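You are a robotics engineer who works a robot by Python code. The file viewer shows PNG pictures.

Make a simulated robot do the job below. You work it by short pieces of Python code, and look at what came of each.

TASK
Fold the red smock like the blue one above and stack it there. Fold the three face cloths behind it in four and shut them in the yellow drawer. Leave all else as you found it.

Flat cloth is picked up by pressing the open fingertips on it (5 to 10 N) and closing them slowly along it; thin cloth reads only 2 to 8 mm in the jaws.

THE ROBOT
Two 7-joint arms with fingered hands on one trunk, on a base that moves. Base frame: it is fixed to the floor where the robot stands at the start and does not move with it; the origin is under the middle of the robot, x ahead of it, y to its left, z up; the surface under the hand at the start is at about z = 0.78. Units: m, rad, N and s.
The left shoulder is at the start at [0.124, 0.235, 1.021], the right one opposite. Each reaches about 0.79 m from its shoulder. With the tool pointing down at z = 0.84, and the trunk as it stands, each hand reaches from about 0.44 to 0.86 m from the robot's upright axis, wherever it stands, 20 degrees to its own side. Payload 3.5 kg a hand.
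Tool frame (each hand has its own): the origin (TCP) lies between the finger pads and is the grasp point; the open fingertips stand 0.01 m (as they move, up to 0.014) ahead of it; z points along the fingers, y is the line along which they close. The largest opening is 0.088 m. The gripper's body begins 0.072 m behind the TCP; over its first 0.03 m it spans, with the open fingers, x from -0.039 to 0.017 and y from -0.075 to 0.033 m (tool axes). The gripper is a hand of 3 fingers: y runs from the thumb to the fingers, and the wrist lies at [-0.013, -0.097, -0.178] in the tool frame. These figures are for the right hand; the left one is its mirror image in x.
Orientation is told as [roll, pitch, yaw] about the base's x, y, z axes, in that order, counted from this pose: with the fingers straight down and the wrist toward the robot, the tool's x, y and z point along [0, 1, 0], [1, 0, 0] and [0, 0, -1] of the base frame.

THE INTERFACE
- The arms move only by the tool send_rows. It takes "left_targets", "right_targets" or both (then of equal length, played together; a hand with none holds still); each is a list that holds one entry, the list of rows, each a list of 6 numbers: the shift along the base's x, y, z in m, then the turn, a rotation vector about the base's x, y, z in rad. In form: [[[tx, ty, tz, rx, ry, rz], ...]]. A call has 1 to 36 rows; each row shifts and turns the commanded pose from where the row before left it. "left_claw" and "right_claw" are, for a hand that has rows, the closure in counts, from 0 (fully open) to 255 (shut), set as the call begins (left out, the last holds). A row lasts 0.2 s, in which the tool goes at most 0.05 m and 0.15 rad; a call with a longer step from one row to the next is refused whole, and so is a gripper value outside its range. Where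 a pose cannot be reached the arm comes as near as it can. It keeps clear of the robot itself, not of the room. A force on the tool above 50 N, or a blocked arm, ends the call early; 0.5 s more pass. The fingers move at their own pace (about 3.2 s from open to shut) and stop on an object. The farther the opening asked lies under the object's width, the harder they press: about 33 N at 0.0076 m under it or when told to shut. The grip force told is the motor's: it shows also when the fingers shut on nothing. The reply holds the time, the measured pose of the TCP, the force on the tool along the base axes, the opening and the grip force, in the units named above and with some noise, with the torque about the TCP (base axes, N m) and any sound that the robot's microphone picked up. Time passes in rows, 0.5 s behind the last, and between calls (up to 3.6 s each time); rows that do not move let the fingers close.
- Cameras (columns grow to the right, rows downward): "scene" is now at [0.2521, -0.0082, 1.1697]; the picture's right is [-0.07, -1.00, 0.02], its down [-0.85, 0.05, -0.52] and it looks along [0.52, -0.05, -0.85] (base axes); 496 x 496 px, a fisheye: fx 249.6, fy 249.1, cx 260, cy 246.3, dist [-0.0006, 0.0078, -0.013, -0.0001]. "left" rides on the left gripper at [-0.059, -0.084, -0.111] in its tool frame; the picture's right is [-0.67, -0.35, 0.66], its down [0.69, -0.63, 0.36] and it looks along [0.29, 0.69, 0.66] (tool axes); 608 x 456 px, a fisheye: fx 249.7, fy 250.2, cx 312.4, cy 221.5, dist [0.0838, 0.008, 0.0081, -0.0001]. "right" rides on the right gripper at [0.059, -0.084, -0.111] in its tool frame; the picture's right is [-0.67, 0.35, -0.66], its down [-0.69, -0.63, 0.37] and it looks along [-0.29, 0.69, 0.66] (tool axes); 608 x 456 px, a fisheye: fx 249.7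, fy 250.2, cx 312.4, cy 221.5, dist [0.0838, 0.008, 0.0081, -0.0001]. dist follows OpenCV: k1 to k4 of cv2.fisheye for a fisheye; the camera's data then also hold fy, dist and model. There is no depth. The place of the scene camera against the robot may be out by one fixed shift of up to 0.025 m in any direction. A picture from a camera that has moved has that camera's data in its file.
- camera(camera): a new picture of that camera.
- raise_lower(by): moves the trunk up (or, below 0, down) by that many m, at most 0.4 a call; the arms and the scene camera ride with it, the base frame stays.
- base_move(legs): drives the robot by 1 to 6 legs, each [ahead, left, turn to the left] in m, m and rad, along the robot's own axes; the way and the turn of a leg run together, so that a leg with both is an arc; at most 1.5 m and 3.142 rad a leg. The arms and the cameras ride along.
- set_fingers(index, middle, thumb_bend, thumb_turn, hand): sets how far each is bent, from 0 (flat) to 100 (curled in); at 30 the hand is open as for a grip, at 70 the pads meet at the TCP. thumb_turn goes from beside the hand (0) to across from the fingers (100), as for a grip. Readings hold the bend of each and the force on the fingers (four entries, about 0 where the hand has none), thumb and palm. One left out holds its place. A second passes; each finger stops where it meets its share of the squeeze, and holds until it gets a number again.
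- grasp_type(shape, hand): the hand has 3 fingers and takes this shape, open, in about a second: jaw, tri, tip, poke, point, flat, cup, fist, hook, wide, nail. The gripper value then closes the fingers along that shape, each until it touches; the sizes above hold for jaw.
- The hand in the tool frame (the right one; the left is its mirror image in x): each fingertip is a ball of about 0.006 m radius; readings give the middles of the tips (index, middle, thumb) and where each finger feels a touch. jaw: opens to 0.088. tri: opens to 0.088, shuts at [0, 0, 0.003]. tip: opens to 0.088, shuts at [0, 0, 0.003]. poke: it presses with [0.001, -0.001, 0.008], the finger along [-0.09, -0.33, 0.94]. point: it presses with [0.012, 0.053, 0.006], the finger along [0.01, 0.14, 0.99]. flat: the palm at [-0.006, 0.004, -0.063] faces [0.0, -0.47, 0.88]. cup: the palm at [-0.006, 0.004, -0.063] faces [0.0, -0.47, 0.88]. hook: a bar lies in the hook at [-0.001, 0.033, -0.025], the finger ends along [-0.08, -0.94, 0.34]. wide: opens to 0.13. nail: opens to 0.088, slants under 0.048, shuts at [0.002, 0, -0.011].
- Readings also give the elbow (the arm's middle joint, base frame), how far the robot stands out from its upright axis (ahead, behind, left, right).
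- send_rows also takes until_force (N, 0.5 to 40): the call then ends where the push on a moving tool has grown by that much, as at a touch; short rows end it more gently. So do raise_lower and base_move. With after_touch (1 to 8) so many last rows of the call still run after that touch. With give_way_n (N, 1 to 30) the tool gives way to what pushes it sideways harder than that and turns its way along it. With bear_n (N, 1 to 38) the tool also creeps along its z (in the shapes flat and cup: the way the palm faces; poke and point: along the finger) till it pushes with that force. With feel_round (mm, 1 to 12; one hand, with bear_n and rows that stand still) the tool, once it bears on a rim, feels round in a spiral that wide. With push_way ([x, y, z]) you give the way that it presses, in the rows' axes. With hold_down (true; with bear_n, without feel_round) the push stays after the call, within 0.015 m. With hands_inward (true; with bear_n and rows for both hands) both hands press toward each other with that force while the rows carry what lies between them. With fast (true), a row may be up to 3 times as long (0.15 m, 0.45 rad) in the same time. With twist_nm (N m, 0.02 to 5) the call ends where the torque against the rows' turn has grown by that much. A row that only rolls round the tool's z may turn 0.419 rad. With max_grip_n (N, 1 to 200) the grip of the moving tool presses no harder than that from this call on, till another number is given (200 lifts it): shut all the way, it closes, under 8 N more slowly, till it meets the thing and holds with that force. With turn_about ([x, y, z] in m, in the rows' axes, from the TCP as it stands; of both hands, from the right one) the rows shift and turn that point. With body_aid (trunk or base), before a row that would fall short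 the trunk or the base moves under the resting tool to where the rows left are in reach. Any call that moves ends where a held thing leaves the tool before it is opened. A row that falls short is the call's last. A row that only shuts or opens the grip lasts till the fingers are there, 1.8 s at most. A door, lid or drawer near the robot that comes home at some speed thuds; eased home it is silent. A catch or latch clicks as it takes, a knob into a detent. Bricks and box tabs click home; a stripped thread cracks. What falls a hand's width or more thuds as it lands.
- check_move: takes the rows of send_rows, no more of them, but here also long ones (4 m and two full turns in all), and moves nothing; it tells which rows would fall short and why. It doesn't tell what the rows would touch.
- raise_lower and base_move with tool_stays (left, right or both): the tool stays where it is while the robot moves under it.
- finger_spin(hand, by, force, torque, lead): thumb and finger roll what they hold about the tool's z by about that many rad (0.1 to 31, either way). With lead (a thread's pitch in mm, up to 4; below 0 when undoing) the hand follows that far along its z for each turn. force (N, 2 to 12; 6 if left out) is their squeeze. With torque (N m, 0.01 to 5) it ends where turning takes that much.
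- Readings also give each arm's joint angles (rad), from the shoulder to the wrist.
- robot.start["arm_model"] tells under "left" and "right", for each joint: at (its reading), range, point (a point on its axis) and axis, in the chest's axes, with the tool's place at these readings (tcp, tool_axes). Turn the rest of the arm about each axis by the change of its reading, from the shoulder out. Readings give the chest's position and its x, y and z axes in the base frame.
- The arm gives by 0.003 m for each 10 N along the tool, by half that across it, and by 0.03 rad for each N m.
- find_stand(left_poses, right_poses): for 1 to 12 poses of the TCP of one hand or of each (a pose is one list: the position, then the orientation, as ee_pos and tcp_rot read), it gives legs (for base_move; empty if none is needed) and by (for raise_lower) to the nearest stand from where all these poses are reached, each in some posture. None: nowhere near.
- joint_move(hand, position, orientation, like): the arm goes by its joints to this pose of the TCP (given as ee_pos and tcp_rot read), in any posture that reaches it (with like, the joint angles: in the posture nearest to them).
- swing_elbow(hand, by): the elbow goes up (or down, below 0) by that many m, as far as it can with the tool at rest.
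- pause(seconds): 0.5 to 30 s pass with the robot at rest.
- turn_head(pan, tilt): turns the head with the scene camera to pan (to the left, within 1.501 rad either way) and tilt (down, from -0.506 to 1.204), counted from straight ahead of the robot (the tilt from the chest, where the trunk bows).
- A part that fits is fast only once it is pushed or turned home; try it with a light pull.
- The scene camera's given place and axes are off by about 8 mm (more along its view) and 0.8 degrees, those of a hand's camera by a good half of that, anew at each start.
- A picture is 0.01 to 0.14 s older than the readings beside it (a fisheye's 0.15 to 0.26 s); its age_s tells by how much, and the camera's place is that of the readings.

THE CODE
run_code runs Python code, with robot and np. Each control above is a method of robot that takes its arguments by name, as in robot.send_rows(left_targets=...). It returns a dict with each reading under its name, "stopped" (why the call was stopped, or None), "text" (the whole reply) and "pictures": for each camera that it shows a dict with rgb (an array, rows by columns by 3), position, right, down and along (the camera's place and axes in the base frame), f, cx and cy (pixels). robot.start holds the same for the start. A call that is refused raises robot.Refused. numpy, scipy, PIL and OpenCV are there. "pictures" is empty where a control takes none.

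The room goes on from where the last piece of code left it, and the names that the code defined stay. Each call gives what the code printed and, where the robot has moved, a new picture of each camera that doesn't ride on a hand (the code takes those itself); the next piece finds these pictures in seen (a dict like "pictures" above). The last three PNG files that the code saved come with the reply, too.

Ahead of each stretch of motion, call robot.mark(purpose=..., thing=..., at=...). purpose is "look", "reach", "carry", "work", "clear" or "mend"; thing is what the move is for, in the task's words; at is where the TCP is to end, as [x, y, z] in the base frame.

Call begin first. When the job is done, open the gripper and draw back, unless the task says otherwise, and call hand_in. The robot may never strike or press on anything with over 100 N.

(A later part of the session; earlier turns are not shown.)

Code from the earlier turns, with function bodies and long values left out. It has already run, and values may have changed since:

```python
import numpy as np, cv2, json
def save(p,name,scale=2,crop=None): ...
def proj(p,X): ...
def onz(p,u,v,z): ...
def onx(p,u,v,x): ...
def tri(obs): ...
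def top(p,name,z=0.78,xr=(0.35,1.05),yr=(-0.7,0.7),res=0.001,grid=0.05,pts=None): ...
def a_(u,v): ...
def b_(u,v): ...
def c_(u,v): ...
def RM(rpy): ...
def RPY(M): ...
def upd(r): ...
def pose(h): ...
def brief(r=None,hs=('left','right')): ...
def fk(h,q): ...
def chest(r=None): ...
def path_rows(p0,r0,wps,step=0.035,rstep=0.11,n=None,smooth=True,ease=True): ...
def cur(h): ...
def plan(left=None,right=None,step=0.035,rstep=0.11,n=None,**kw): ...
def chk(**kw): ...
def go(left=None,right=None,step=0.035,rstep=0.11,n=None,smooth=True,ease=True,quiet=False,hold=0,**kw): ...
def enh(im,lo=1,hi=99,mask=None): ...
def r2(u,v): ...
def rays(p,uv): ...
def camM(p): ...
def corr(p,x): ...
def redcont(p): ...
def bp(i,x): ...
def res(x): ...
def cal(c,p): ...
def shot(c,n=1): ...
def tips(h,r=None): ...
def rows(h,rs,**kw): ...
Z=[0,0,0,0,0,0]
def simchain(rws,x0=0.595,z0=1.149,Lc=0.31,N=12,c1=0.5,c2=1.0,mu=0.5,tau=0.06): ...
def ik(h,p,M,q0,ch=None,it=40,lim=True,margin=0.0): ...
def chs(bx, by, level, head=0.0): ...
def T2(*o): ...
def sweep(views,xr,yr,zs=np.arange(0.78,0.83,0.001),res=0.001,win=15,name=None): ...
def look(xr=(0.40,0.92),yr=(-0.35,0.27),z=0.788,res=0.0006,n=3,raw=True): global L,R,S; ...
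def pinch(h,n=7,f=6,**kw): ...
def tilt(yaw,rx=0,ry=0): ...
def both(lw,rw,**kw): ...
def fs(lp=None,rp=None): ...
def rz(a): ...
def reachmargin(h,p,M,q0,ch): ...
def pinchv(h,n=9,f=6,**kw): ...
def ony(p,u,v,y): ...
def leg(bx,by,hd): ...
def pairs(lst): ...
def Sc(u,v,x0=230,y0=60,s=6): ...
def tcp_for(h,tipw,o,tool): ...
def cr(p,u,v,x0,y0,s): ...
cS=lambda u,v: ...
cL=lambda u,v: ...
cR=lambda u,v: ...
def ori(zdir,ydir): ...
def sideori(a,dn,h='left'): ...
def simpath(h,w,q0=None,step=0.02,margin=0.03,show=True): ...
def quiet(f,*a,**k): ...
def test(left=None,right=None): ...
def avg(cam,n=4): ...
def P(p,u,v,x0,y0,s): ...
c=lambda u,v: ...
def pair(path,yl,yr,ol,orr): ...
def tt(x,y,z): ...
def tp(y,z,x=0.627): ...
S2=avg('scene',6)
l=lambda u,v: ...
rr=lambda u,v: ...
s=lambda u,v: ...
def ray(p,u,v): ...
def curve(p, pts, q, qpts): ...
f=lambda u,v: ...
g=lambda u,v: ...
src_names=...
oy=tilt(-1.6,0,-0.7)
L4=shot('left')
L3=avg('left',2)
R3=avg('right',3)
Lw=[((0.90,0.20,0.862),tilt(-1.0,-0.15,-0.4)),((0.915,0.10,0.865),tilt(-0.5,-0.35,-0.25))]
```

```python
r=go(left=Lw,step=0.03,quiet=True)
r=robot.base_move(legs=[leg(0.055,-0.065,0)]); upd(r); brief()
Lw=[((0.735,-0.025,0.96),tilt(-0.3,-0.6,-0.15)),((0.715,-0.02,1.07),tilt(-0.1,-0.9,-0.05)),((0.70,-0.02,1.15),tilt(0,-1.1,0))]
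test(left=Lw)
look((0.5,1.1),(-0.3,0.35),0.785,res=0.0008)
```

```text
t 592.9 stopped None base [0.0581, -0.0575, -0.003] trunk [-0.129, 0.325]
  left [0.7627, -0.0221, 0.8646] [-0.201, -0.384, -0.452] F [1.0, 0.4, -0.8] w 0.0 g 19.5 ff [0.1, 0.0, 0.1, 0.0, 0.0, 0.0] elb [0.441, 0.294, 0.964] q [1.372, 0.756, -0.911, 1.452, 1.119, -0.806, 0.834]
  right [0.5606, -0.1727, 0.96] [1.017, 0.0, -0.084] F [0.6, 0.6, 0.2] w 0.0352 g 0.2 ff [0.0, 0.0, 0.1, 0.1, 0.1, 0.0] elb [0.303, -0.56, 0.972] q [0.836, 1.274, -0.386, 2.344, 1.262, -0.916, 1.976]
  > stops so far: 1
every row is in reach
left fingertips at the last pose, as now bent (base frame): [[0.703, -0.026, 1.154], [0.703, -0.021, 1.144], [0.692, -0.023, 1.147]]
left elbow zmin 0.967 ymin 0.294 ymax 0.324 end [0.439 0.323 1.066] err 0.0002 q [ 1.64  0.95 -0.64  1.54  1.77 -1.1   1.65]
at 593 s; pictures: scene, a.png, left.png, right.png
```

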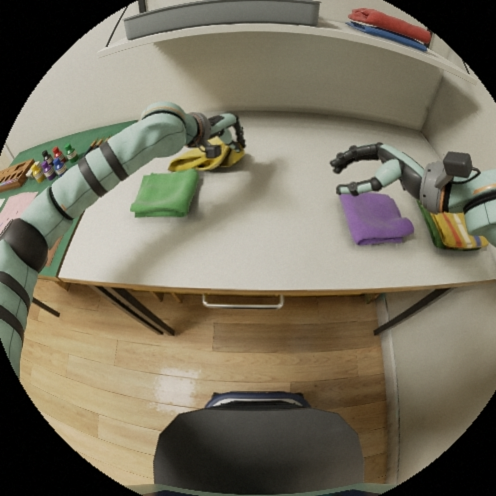

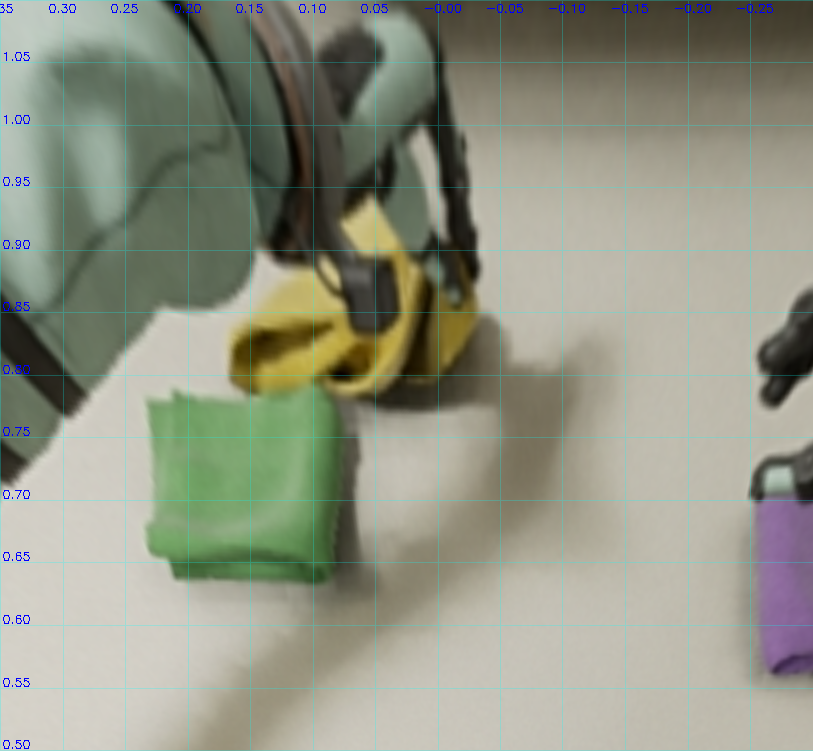

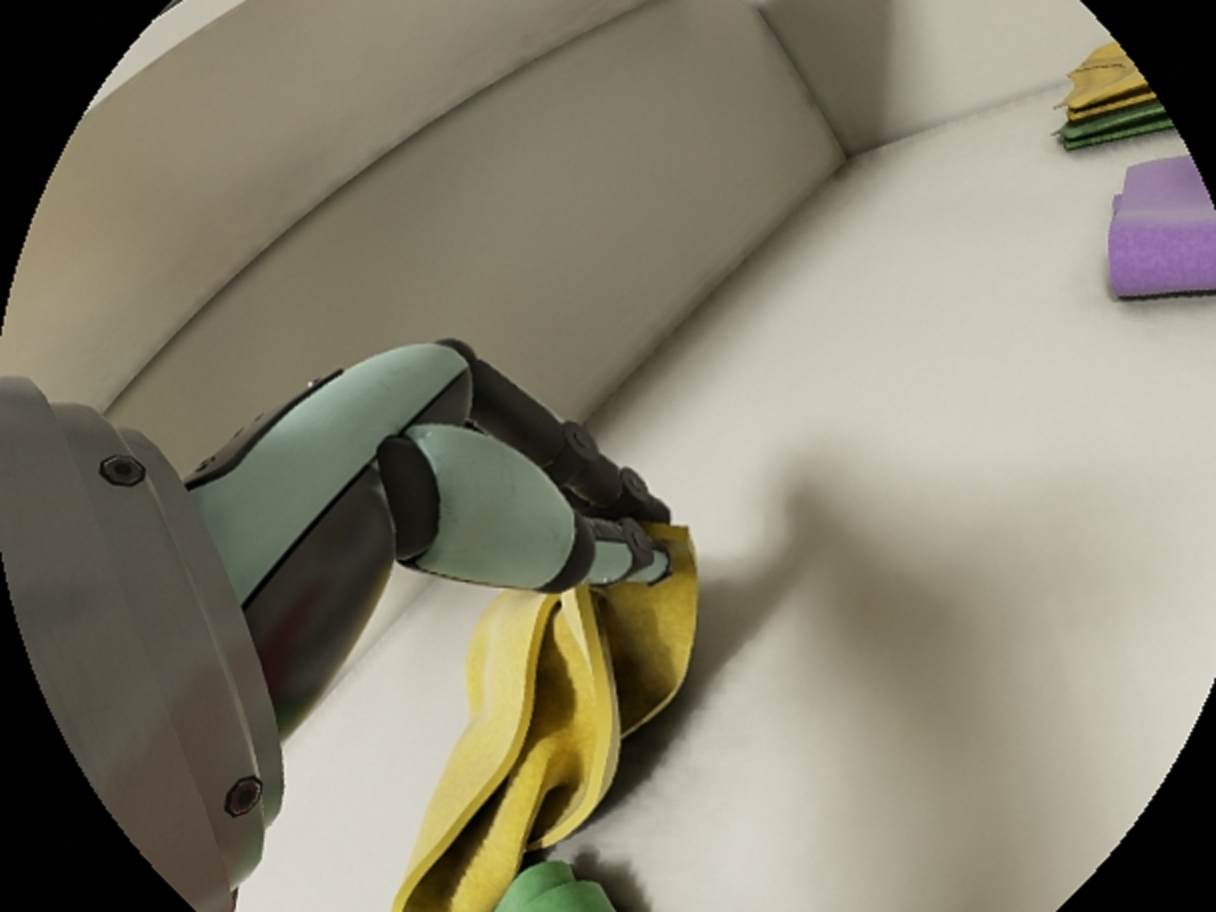

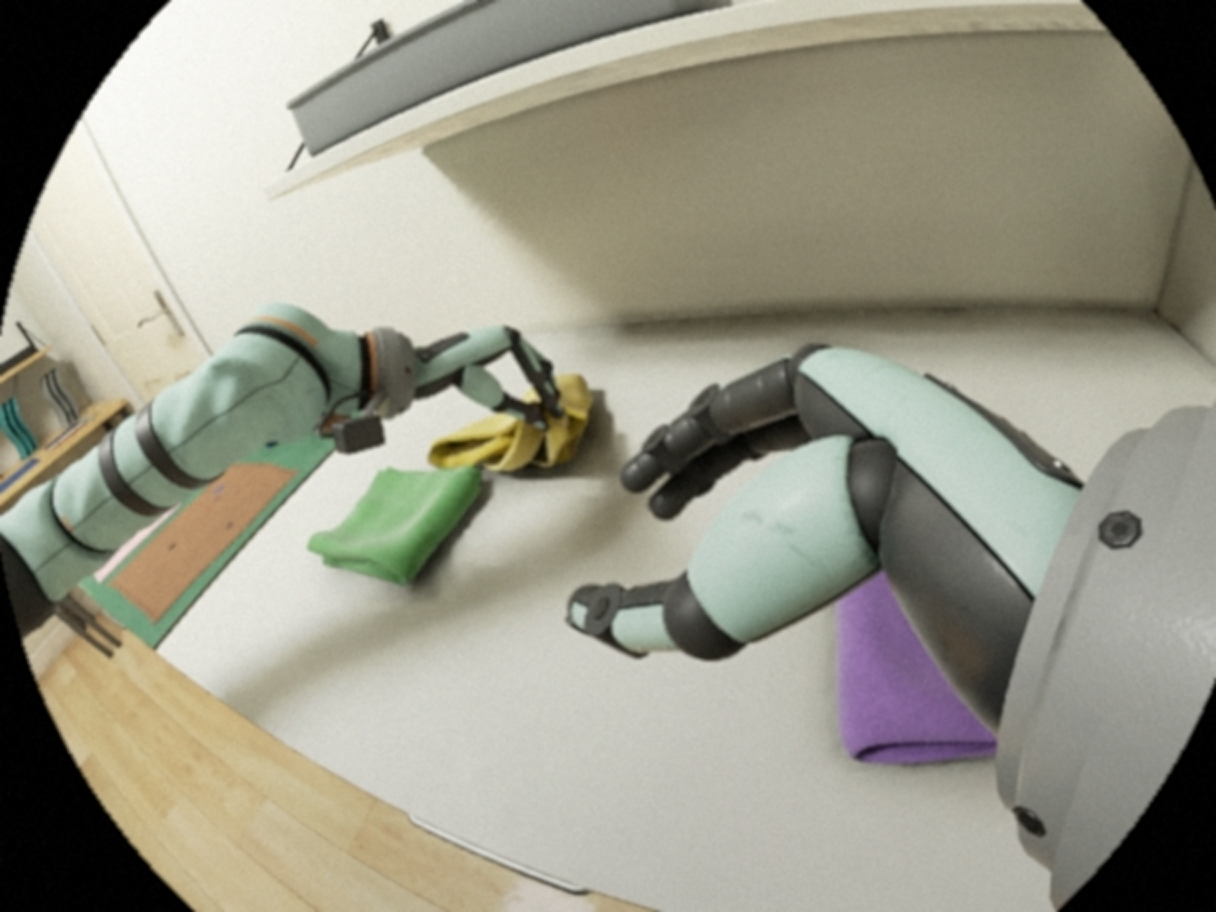

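```python
Lw=[((0.775,-0.07,0.95),tilt(-0.3,-0.6,-0.2)),((0.75,-0.08,1.07),tilt(-0.1,-0.9,-0.1)),((0.715,-0.055,1.14),tilt(0,-1.1,0)),((0.70,-0.04,1.15),tilt(0,-1.15,0))]
test(left=Lw)
robot.mark(purpose='carry',thing='yellow face cloth',at=[0.70,-0.04,1.15])
r=go(left=Lw,step=0.022)
for i in range(8): shot('scene')
S2=avg('scene',2); L2=avg('left',1); R2=avg('right',1); save(S2,'a.png',2); save(L2,'left.png',2); save(R2,'right.png',2)
```

```text
every row is in reach
left fingertips at the last pose, as now bent (base frame): [[0.703, -0.046, 1.154], [0.703, -0.042, 1.144], [0.692, -0.043, 1.148]]
left elbow zmin 0.966 ymin 0.259 ymax 0.307 end [0.448 0.307 1.049] err 0.0002 q [ 1.61  0.87 -0.58  1.55  1.68 -1.11  1.71]
t 596.4 stopped None base [0.0582, -0.0575, -0.003] trunk [-0.129, 0.325]
  left [0.6994, -0.0402, 1.1502] [-1.15, 0.002, 0.0] F [1.6, 0.4, -1.4] w 0.0 g 20.0 ff [0.1, 0.0, 0.1, 0.0, 0.0, 0.0] elb [0.447, 0.307, 1.048] q [1.6, 0.867, -0.559, 1.567, 1.674, -1.133, 1.728]
  > left joints allow a turn about the tool's z of: [2.094, -1.571]
  > stops so far: 1
at 597 s; pictures: scene, a.png, left.png, right.png
```

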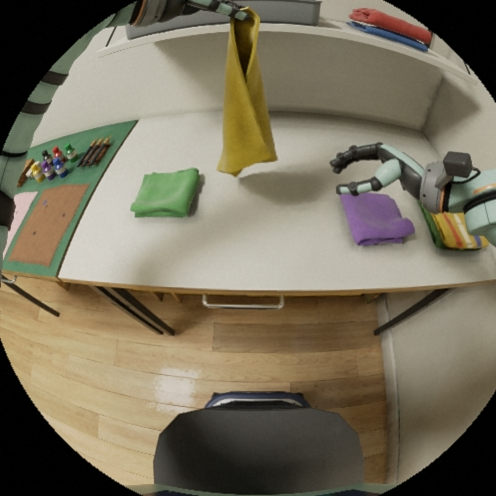

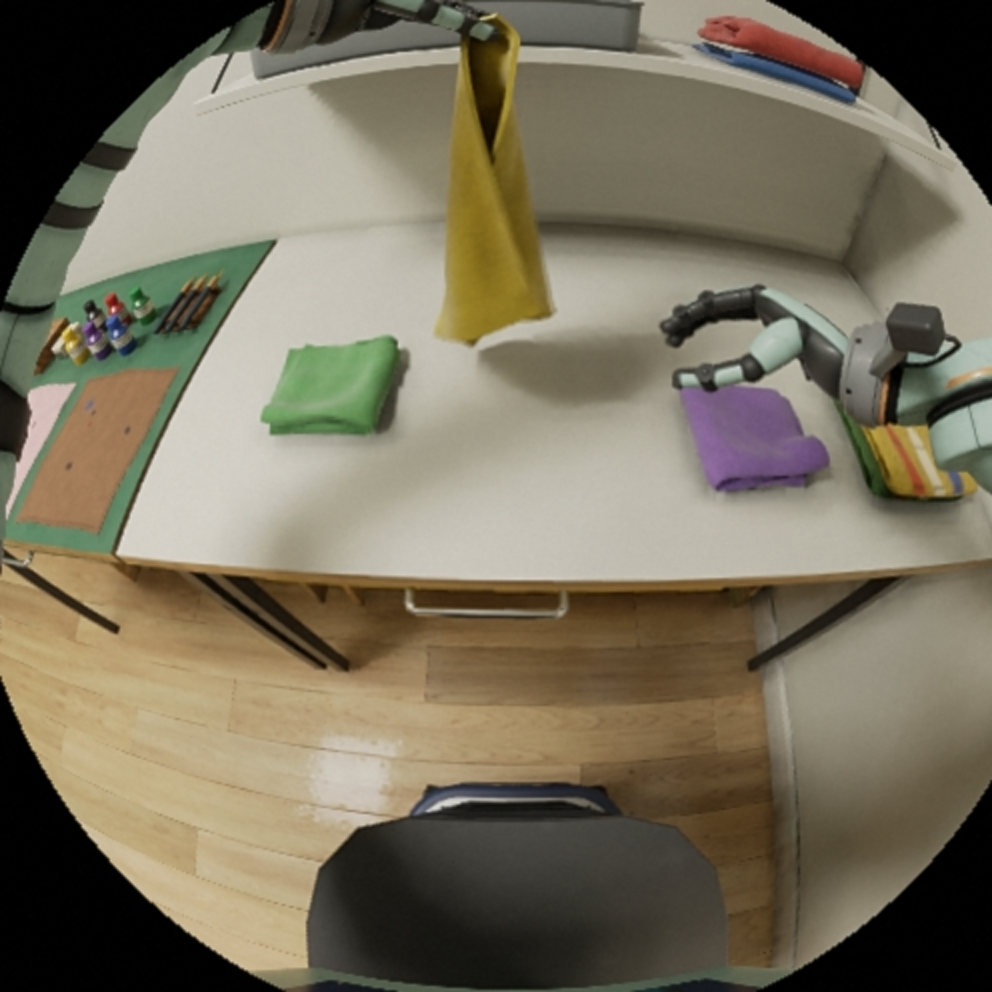

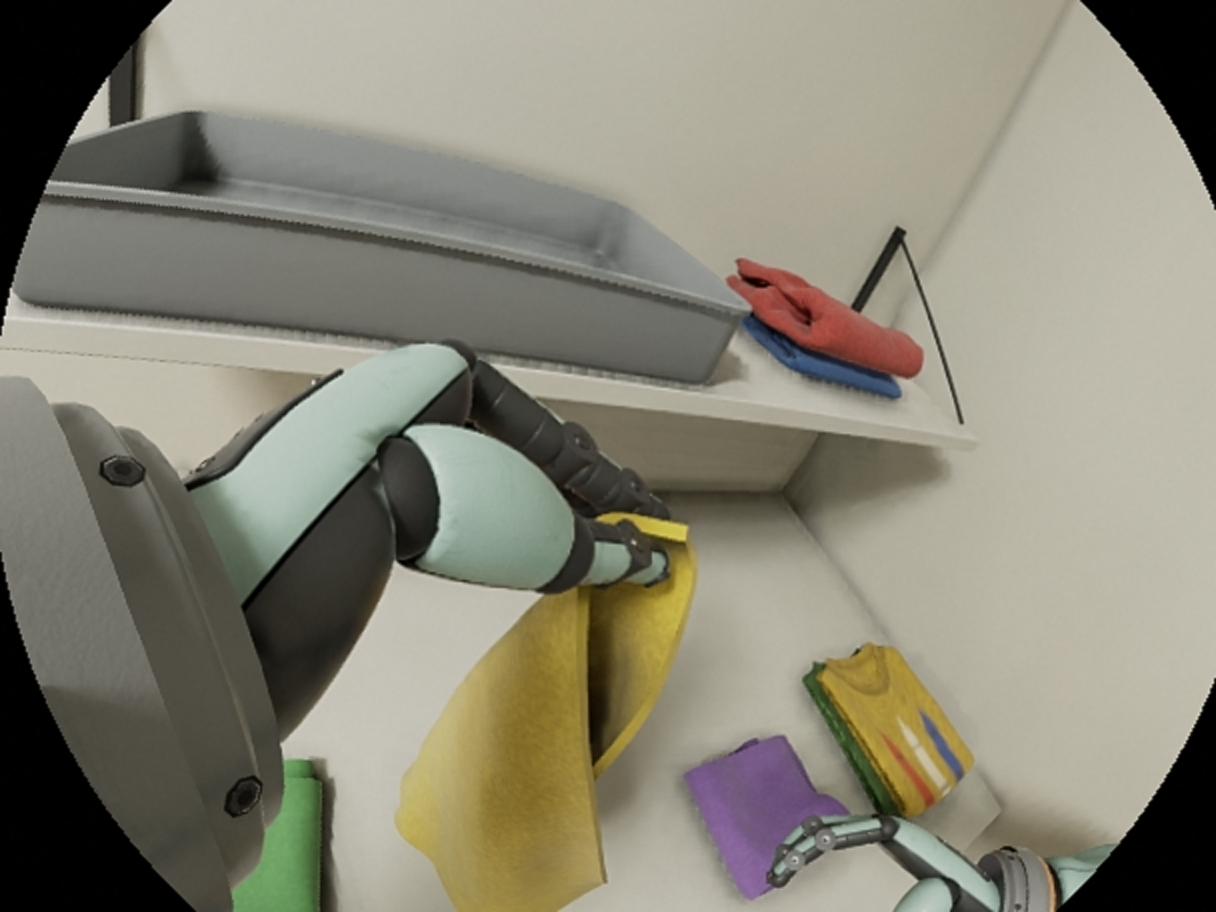

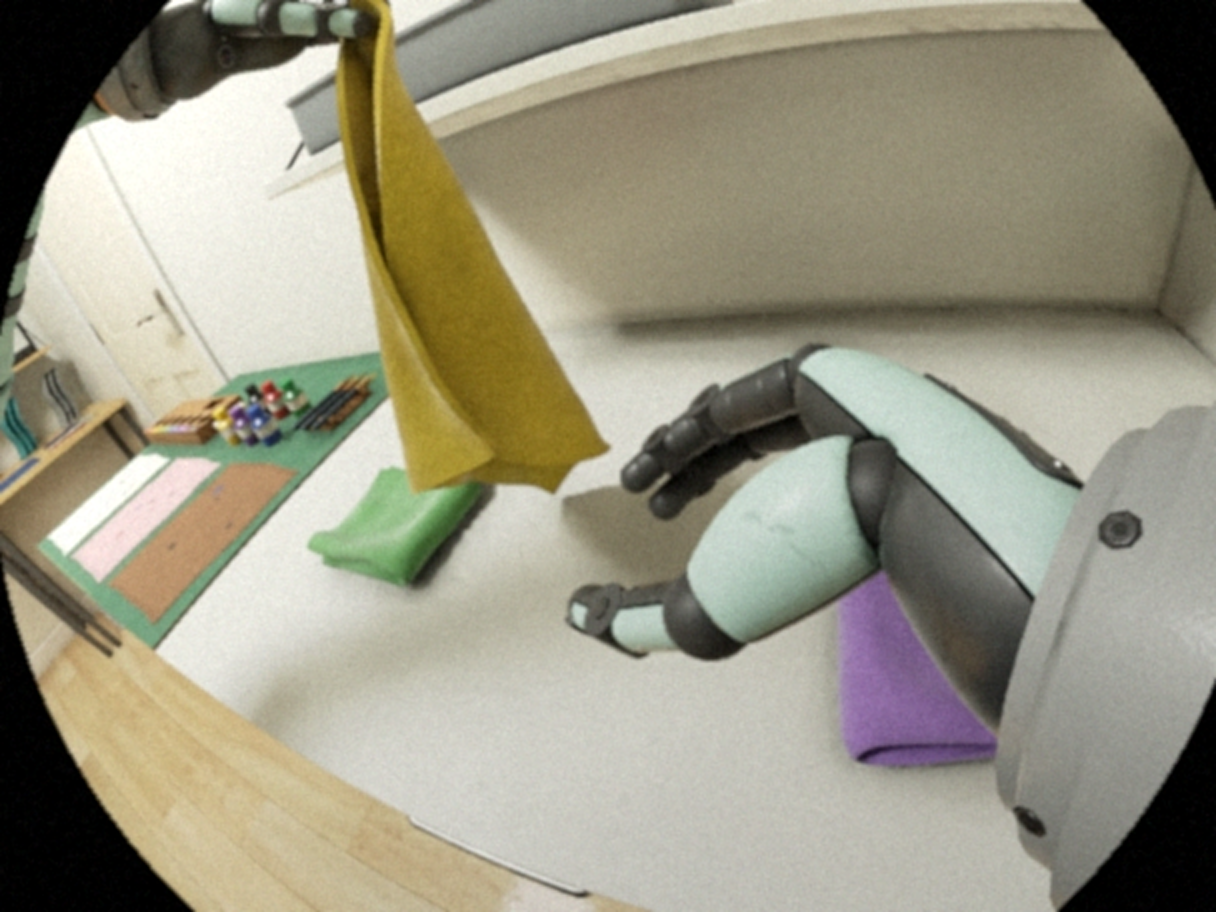

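```python
for i in range(6): shot('scene')
S2=avg('scene',3); L2=avg('left',2); R2=avg('right',3); save(S2,'a.png',9,(200,90,300,190)); save(L2,'left.png',5,(180,280,370,456)); save(R2,'right.png',7,(170,120,320,260))
```

```text
at 602 s; pictures: a.png, left.png, right.png
```

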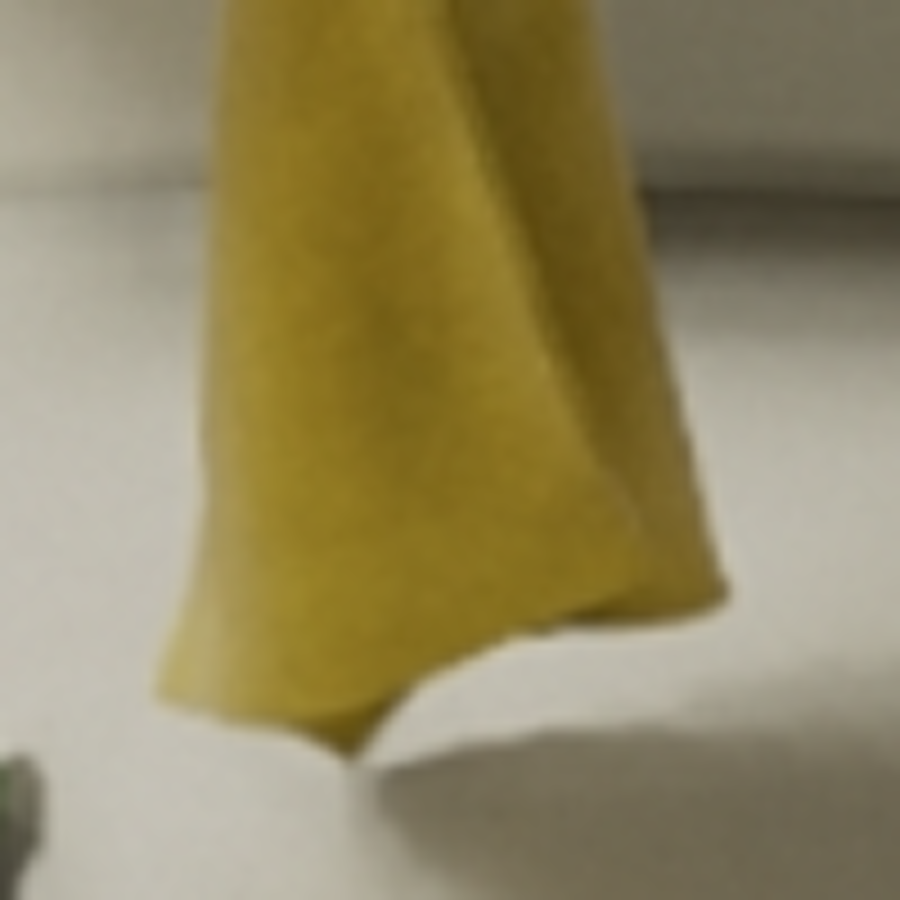

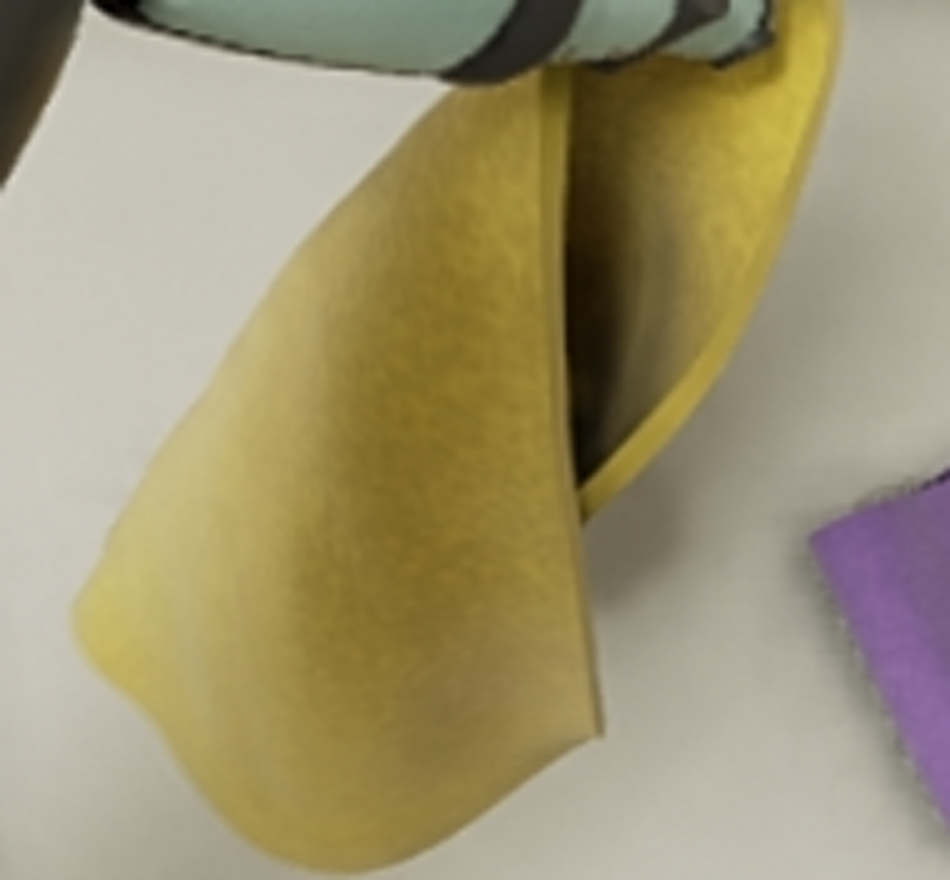

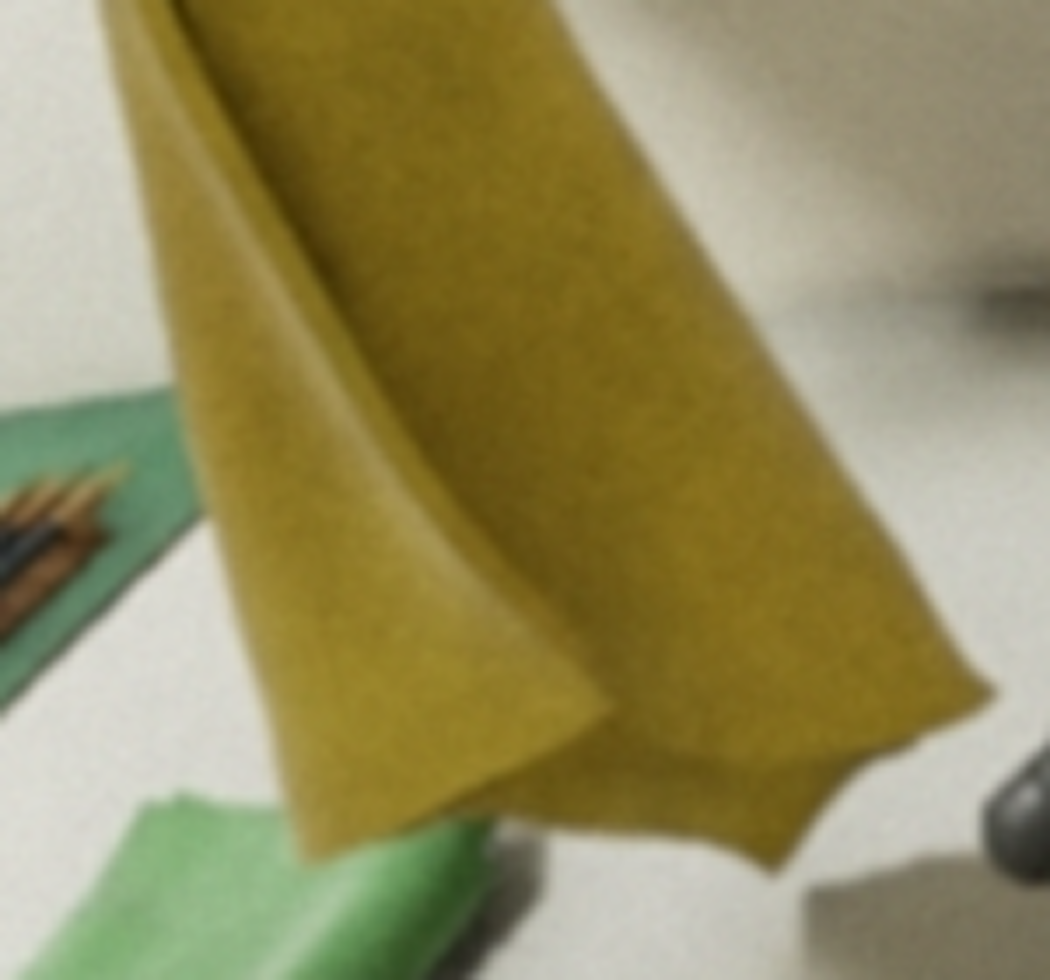

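```python
s=lambda u,v:P(S2,u,v,200,90,9); l=lambda u,v:P(L2,u,v,180,280,5); rr=lambda u,v:P(R2,u,v,170,120,7)
print('corner',T2(l(602,736),rr(612,706)),T2(s(655,575),l(602,736)),T2(s(655,575),rr(612,706)))
fl=lambda u,v:(180+u/5,280+v/5); fr=lambda u,v:(170+u/7,120+v/7); fs_=lambda u,v:(200+u/9,90+v/9)
print('side edge'); curve(R2,[fr(520,600),fr(420,470),fr(300,270)],L2,[fl(600,730),fl(575,530),fl(555,300),fl(555,70)])
print('hem'); curve(R2,[fr(540,745),fr(450,800),fr(380,835)],L2,[fl(600,738),fl(500,800),fl(420,855),fl(350,873),fl(260,850)])
print('right fold',T2(s(730,598),rr(997,692)),'tip',T2(s(352,762),rr(775,872)))
print('inner hem'); curve(R2,[fr(700,755),fr(800,760),fr(900,740)],S2,[fs_(520,632),fs_(620,627),fs_(700,618),fs_(730,598)])
```

```text
corner (array([ 0.6382, -0.0854,  0.929 ]), array([0.0013, 0.0013])) (array([ 0.638 , -0.0873,  0.9361]), array([0.0053, 0.0053])) (array([ 0.634 , -0.0921,  0.9377]), array([0.0033, 0.0033]))
side edge
(244.28571428571428, 205.71428571428572) (array([ 0.6399, -0.0776,  0.9486]), array([0.0001, 0.0001]))
(230.0, 187.14285714285714) (array([ 0.6407, -0.0696,  0.9711]), array([0.0003, 0.0003]))
(212.85714285714286, 158.57142857142856) (array([ 0.6461, -0.0595,  1.0018]), array([0.0002, 0.0002]))
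hem
(247.14285714285714, 226.42857142857144) (array([ 0.6346, -0.0741,  0.9258]), array([0.0003, 0.0003]))
(234.28571428571428, 234.28571428571428) (array([ 0.63  , -0.0553,  0.9181]), array([0.0001, 0.0001]))
(224.28571428571428, 239.28571428571428) (array([ 0.6257, -0.0413,  0.914 ]), array([0., 0.]))
right fold (array([ 0.7094, -0.1145,  0.8778]), array([0.0017, 0.0017])) tip (array([ 0.7432, -0.0253,  0.7968]), array([0.0032, 0.0032]))
inner hem
(270.0, 227.85714285714286) (array([ 0.6579, -0.0845,  0.9074]), array([0.0027, 0.0027]))
(284.2857142857143, 228.57142857142856) (array([ 0.683 , -0.0859,  0.8864]), array([0.0039, 0.0039]))
(298.57142857142856, 225.71428571428572) (array([ 0.7242, -0.0829,  0.8553]), array([0.0029, 0.0029]))
at 602 s; pictures: none, as the robot has not moved
```

```python
zd,SR2=sideori(-0.18,0.6,'right'); print(zd)
Rw=[((0.615,-0.15,0.965),SR2),((0.64,-0.112,0.955),SR2)]
test(right=Rw+[((0.632,-0.068,0.939),SR2)])
```

```text
[-0.14775948  0.81200124 -0.56464247]
every row is in reach
right fingertips at the last pose, as now bent (base frame): [[0.655, -0.058, 0.941], [0.657, -0.067, 0.93], [0.608, -0.071, 0.938]]
right elbow zmin 0.952 ymin -0.553 ymax -0.464 end [ 0.406 -0.464  0.952] err 0.0000 q [ 1.22  0.9  -0.71  1.86  1.48 -0.9   1.49]
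at 602 s; pictures: scene
```

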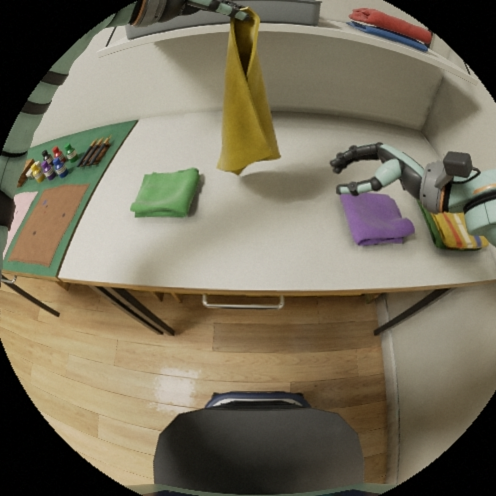

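```python
robot.mark(purpose='reach',thing='yellow face cloth',at=[0.632,-0.068,0.939])
r=go(right=[((0.61,-0.15,0.965),SR2),((0.636,-0.112,0.955),SR2)],right_claw=170,step=0.025)
S2=avg('scene',3); L2=avg('left',2); R2=avg('right',3); save(S2,'a.png',8,(210,90,340,200)); save(L2,'left.png',5,(180,280,400,456)); save(R2,'right.png',5,(160,140,380,360)); print(tips('right'))
```

```text
t 604.2 stopped None base [0.0582, -0.0575, -0.003] trunk [-0.129, 0.325]
  right [0.6365, -0.1118, 0.9546] [0.974, 0.005, 0.181] F [-0.9, -1.8, 0.6] w 0.03 g 0.0 ff [0.1, 0.0, 0.0, 0.0, 0.1, 0.1] elb [0.388, -0.492, 0.964] q [1.178, 1.005, -0.63, 1.874, 1.653, -0.916, 1.377]
  > right joints allow a turn about the tool's z of: [1.92, -1.92]
  > stops so far: 1
[[ 0.65570922 -0.1028213   0.95689099]
 [ 0.65760054 -0.11013098  0.94580444]
 [ 0.61575068 -0.11400274  0.95327568]]
at 604 s; pictures: scene, a.png, left.png, right.png
```

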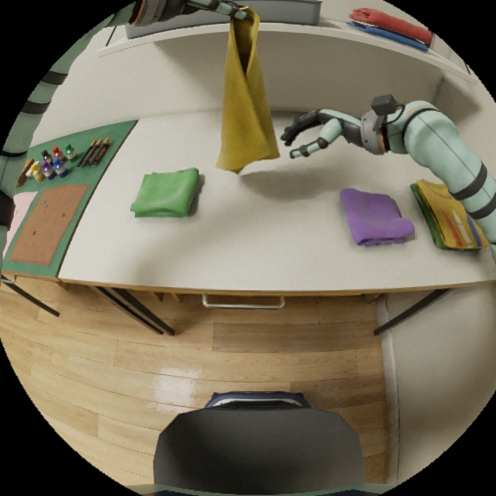

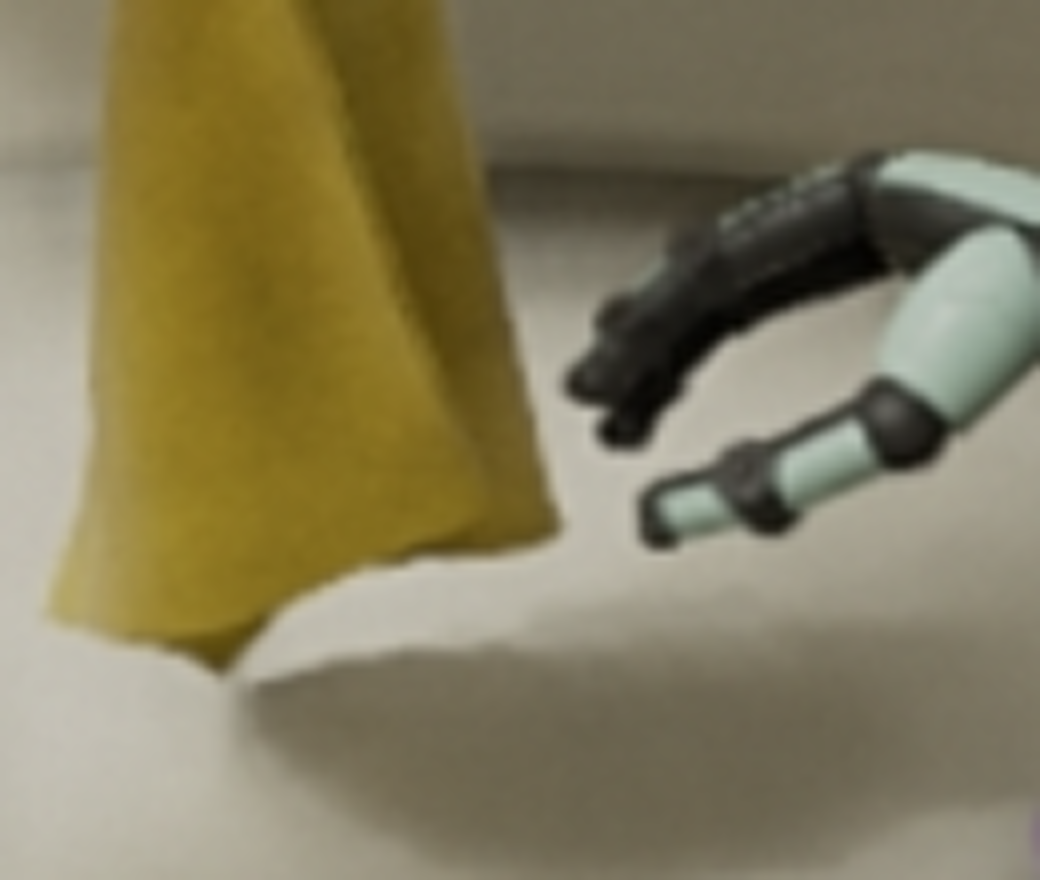

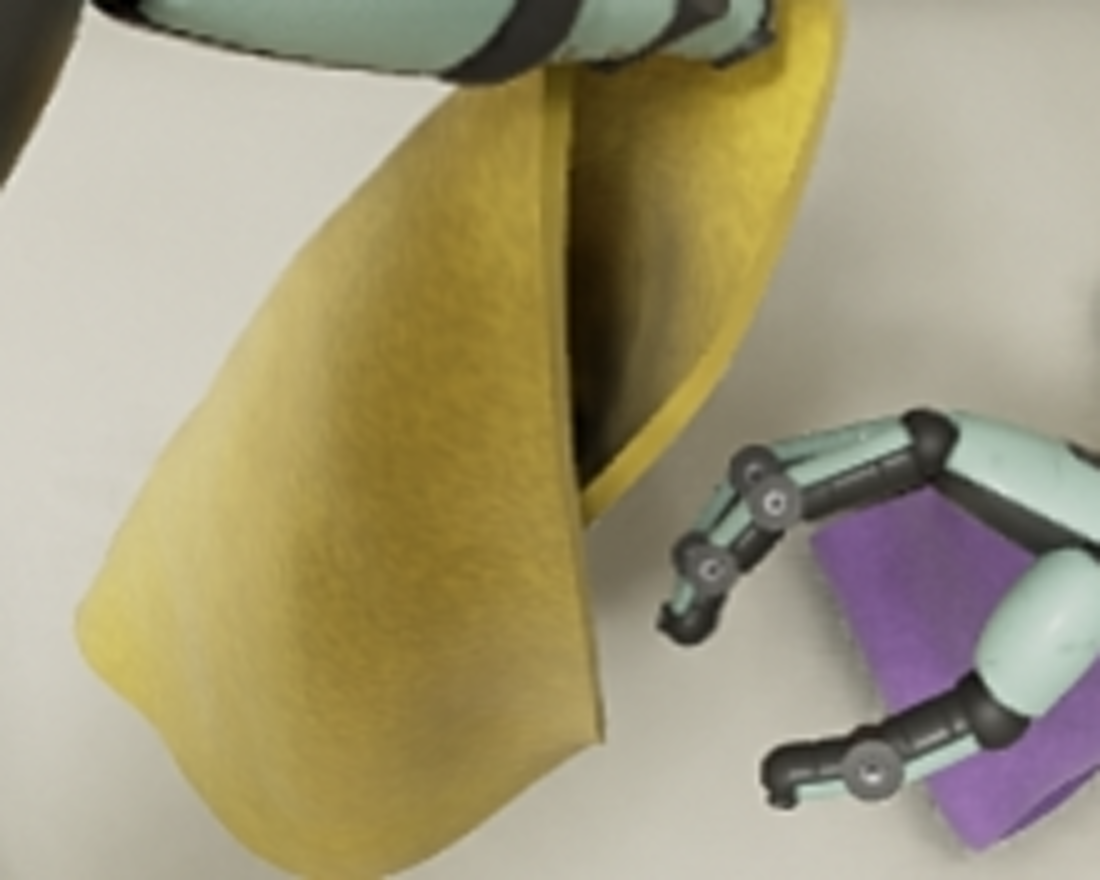

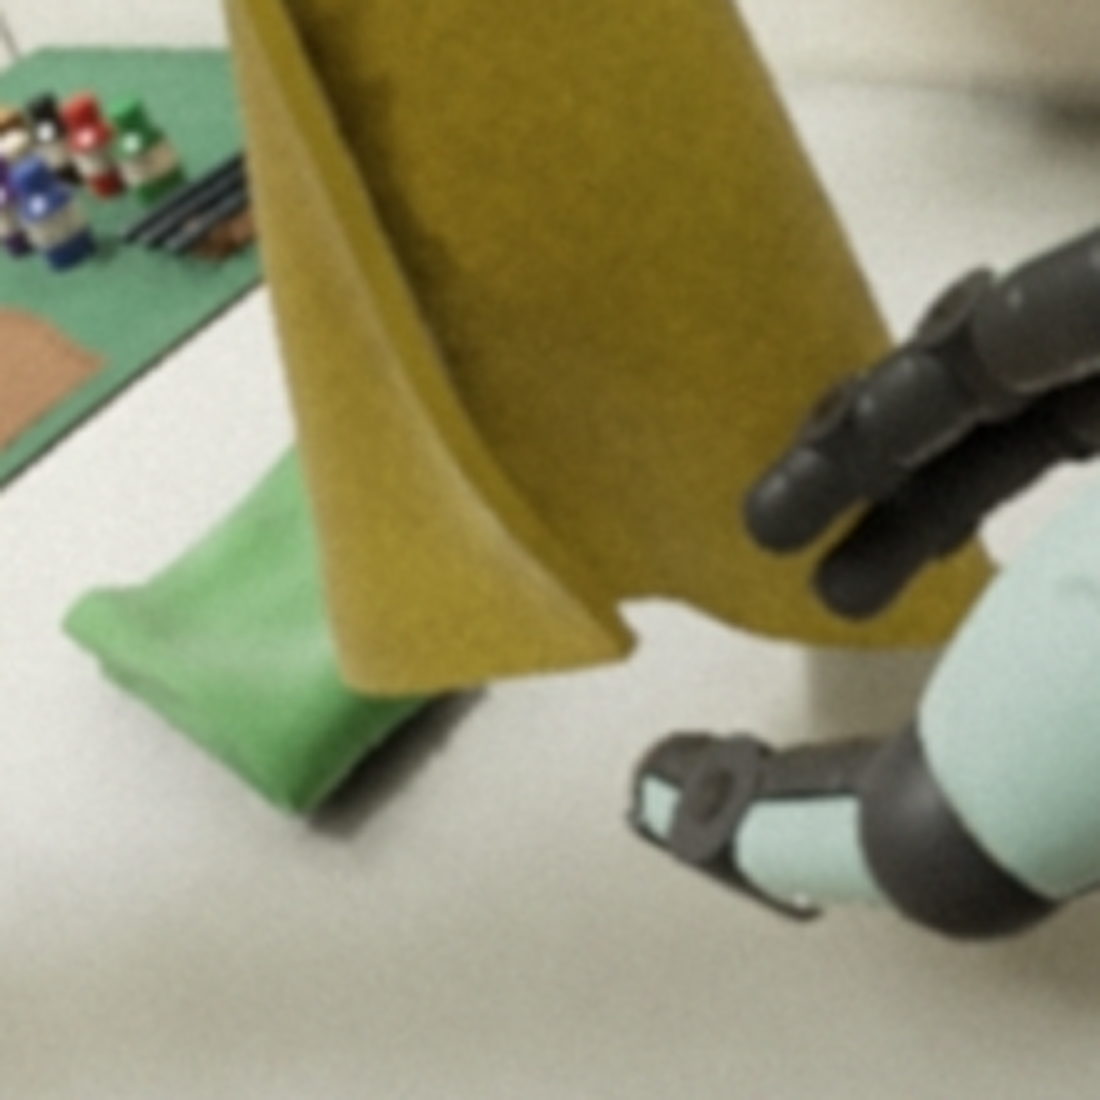

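```python
R6=R2
l=lambda u,v:P(L2,u,v,180,280,5); r6=lambda u,v:P(R6,u,v,160,140,5); f6=lambda u,v:(160+u/5,140+v/5)
print('corner',T2(l(602,742),r6(632,650)))
print('thumb',T2(l(785,772),r6(675,780)),tips('right')[2],'index',T2(l(692,618),r6(785,512)),tips('right')[0])
fs2=lambda u,v:(210+u/8,90+v/8)
print('inner hem'); curve(R6,[f6(650,600),f6(740,630),f6(830,645)],S2,[fs2(300,600),fs2(380,562),fs2(470,552),fs2(560,535)])
```

```text
corner (array([ 0.6388, -0.0852,  0.9286]), array([0.0031, 0.0031]))
thumb (array([ 0.6148, -0.1168,  0.948 ]), array([0.0014, 0.0014])) [ 0.61575068 -0.11400274  0.95327568] index (array([ 0.6561, -0.1082,  0.9507]), array([0.0011, 0.0011])) [ 0.65570922 -0.1028213   0.95689099]
inner hem
(290.0, 260.0) (array([ 0.6809, -0.0475,  0.8818]), array([0.0014, 0.0014]))
(308.0, 266.0) (array([ 0.6679, -0.0831,  0.904 ]), array([0.0001, 0.0001]))
(326.0, 269.0) (array([ 0.6668, -0.1029,  0.9098]), array([0., 0.]))
at 604 s; pictures: none, as the robot has not moved
```

```python
r=go(right=[((0.638,-0.087,0.947),None),((0.635,-0.064,0.942),None)],step=0.012,quiet=True)
r=rows('right',[Z]*6,right_claw=255,max_grip_n=20)
S2=avg('scene',3); L2=avg('left',2); R2=avg('right',3); save(S2,'a.png',8,(210,90,340,200)); save(L2,'left.png',5,(180,280,400,456)); save(R2,'right.png',5,(160,140,380,360))
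Lw=[((0.70,-0.005,1.14),tilt(0.3,-0.8,0)),((0.70,0.025,1.115),tilt(0.7,-0.4,0)),((0.70,0.02,1.085),tilt(1.1,-0.05,0))]
Rw=[((0.65,-0.12,0.975),tilt(0.12,0.75,0)),((0.68,-0.175,1.035),tilt(0.05,0.45,0)),((0.70,-0.20,1.085),tilt(0,0.2,0))]
print(np.linalg.norm(pose('left')[0]-pose('right')[0]))
for a,b in zip(Lw,Rw): print(np.linalg.norm(np.subtract(a[0],b[0])))
test(left=Lw,right=Rw)
```

```text
t 608.9 stopped None base [0.0582, -0.0575, -0.003] trunk [-0.129, 0.325]
  right [0.6346, -0.0643, 0.9425] [0.974, 0.003, 0.18] F [0.7, 0.3, 0.3] w 0.0 g 20.0 ff [0.1, 0.0, 0.0, 0.1, 0.0, 0.0] elb [0.409, -0.461, 0.952] q [1.225, 0.887, -0.7, 1.866, 1.478, -0.92, 1.515]
  > left_mean force: [1.61, 1.28, -2.09]
  > right_mean force: [0.47, 0.14, -0.06]
  > right joints allow a turn about the tool's z of: [1.92, -2.094]
  > stops so far: 1
0.2192162858913544
0.20724381776062697
0.21633307652783937
0.22
every row is in reach
left fingertips at the last pose, as now bent (base frame): [[0.707, 0.02, 1.081], [0.697, 0.025, 1.08], [0.695, 0.015, 1.081]]
right fingertips at the last pose, as now bent (base frame): [[0.7, -0.194, 1.083], [0.7, -0.208, 1.079], [0.69, -0.202, 1.081]]
left elbow zmin 1.055 ymin 0.140 ymax 0.307 end [0.442 0.14  1.198] err 0.0000 q [ 2.32  0.5  -1.53  0.84  2.43 -2.5   2.77]
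right elbow zmin 0.959 ymin -0.485 ymax -0.437 end [ 0.431 -0.437  1.126] err 0.0003 q [ 1.88  1.01 -0.92  1.46  1.9  -1.79  1.49]
at 609 s; pictures: scene, a.png, left.png, right.png
```

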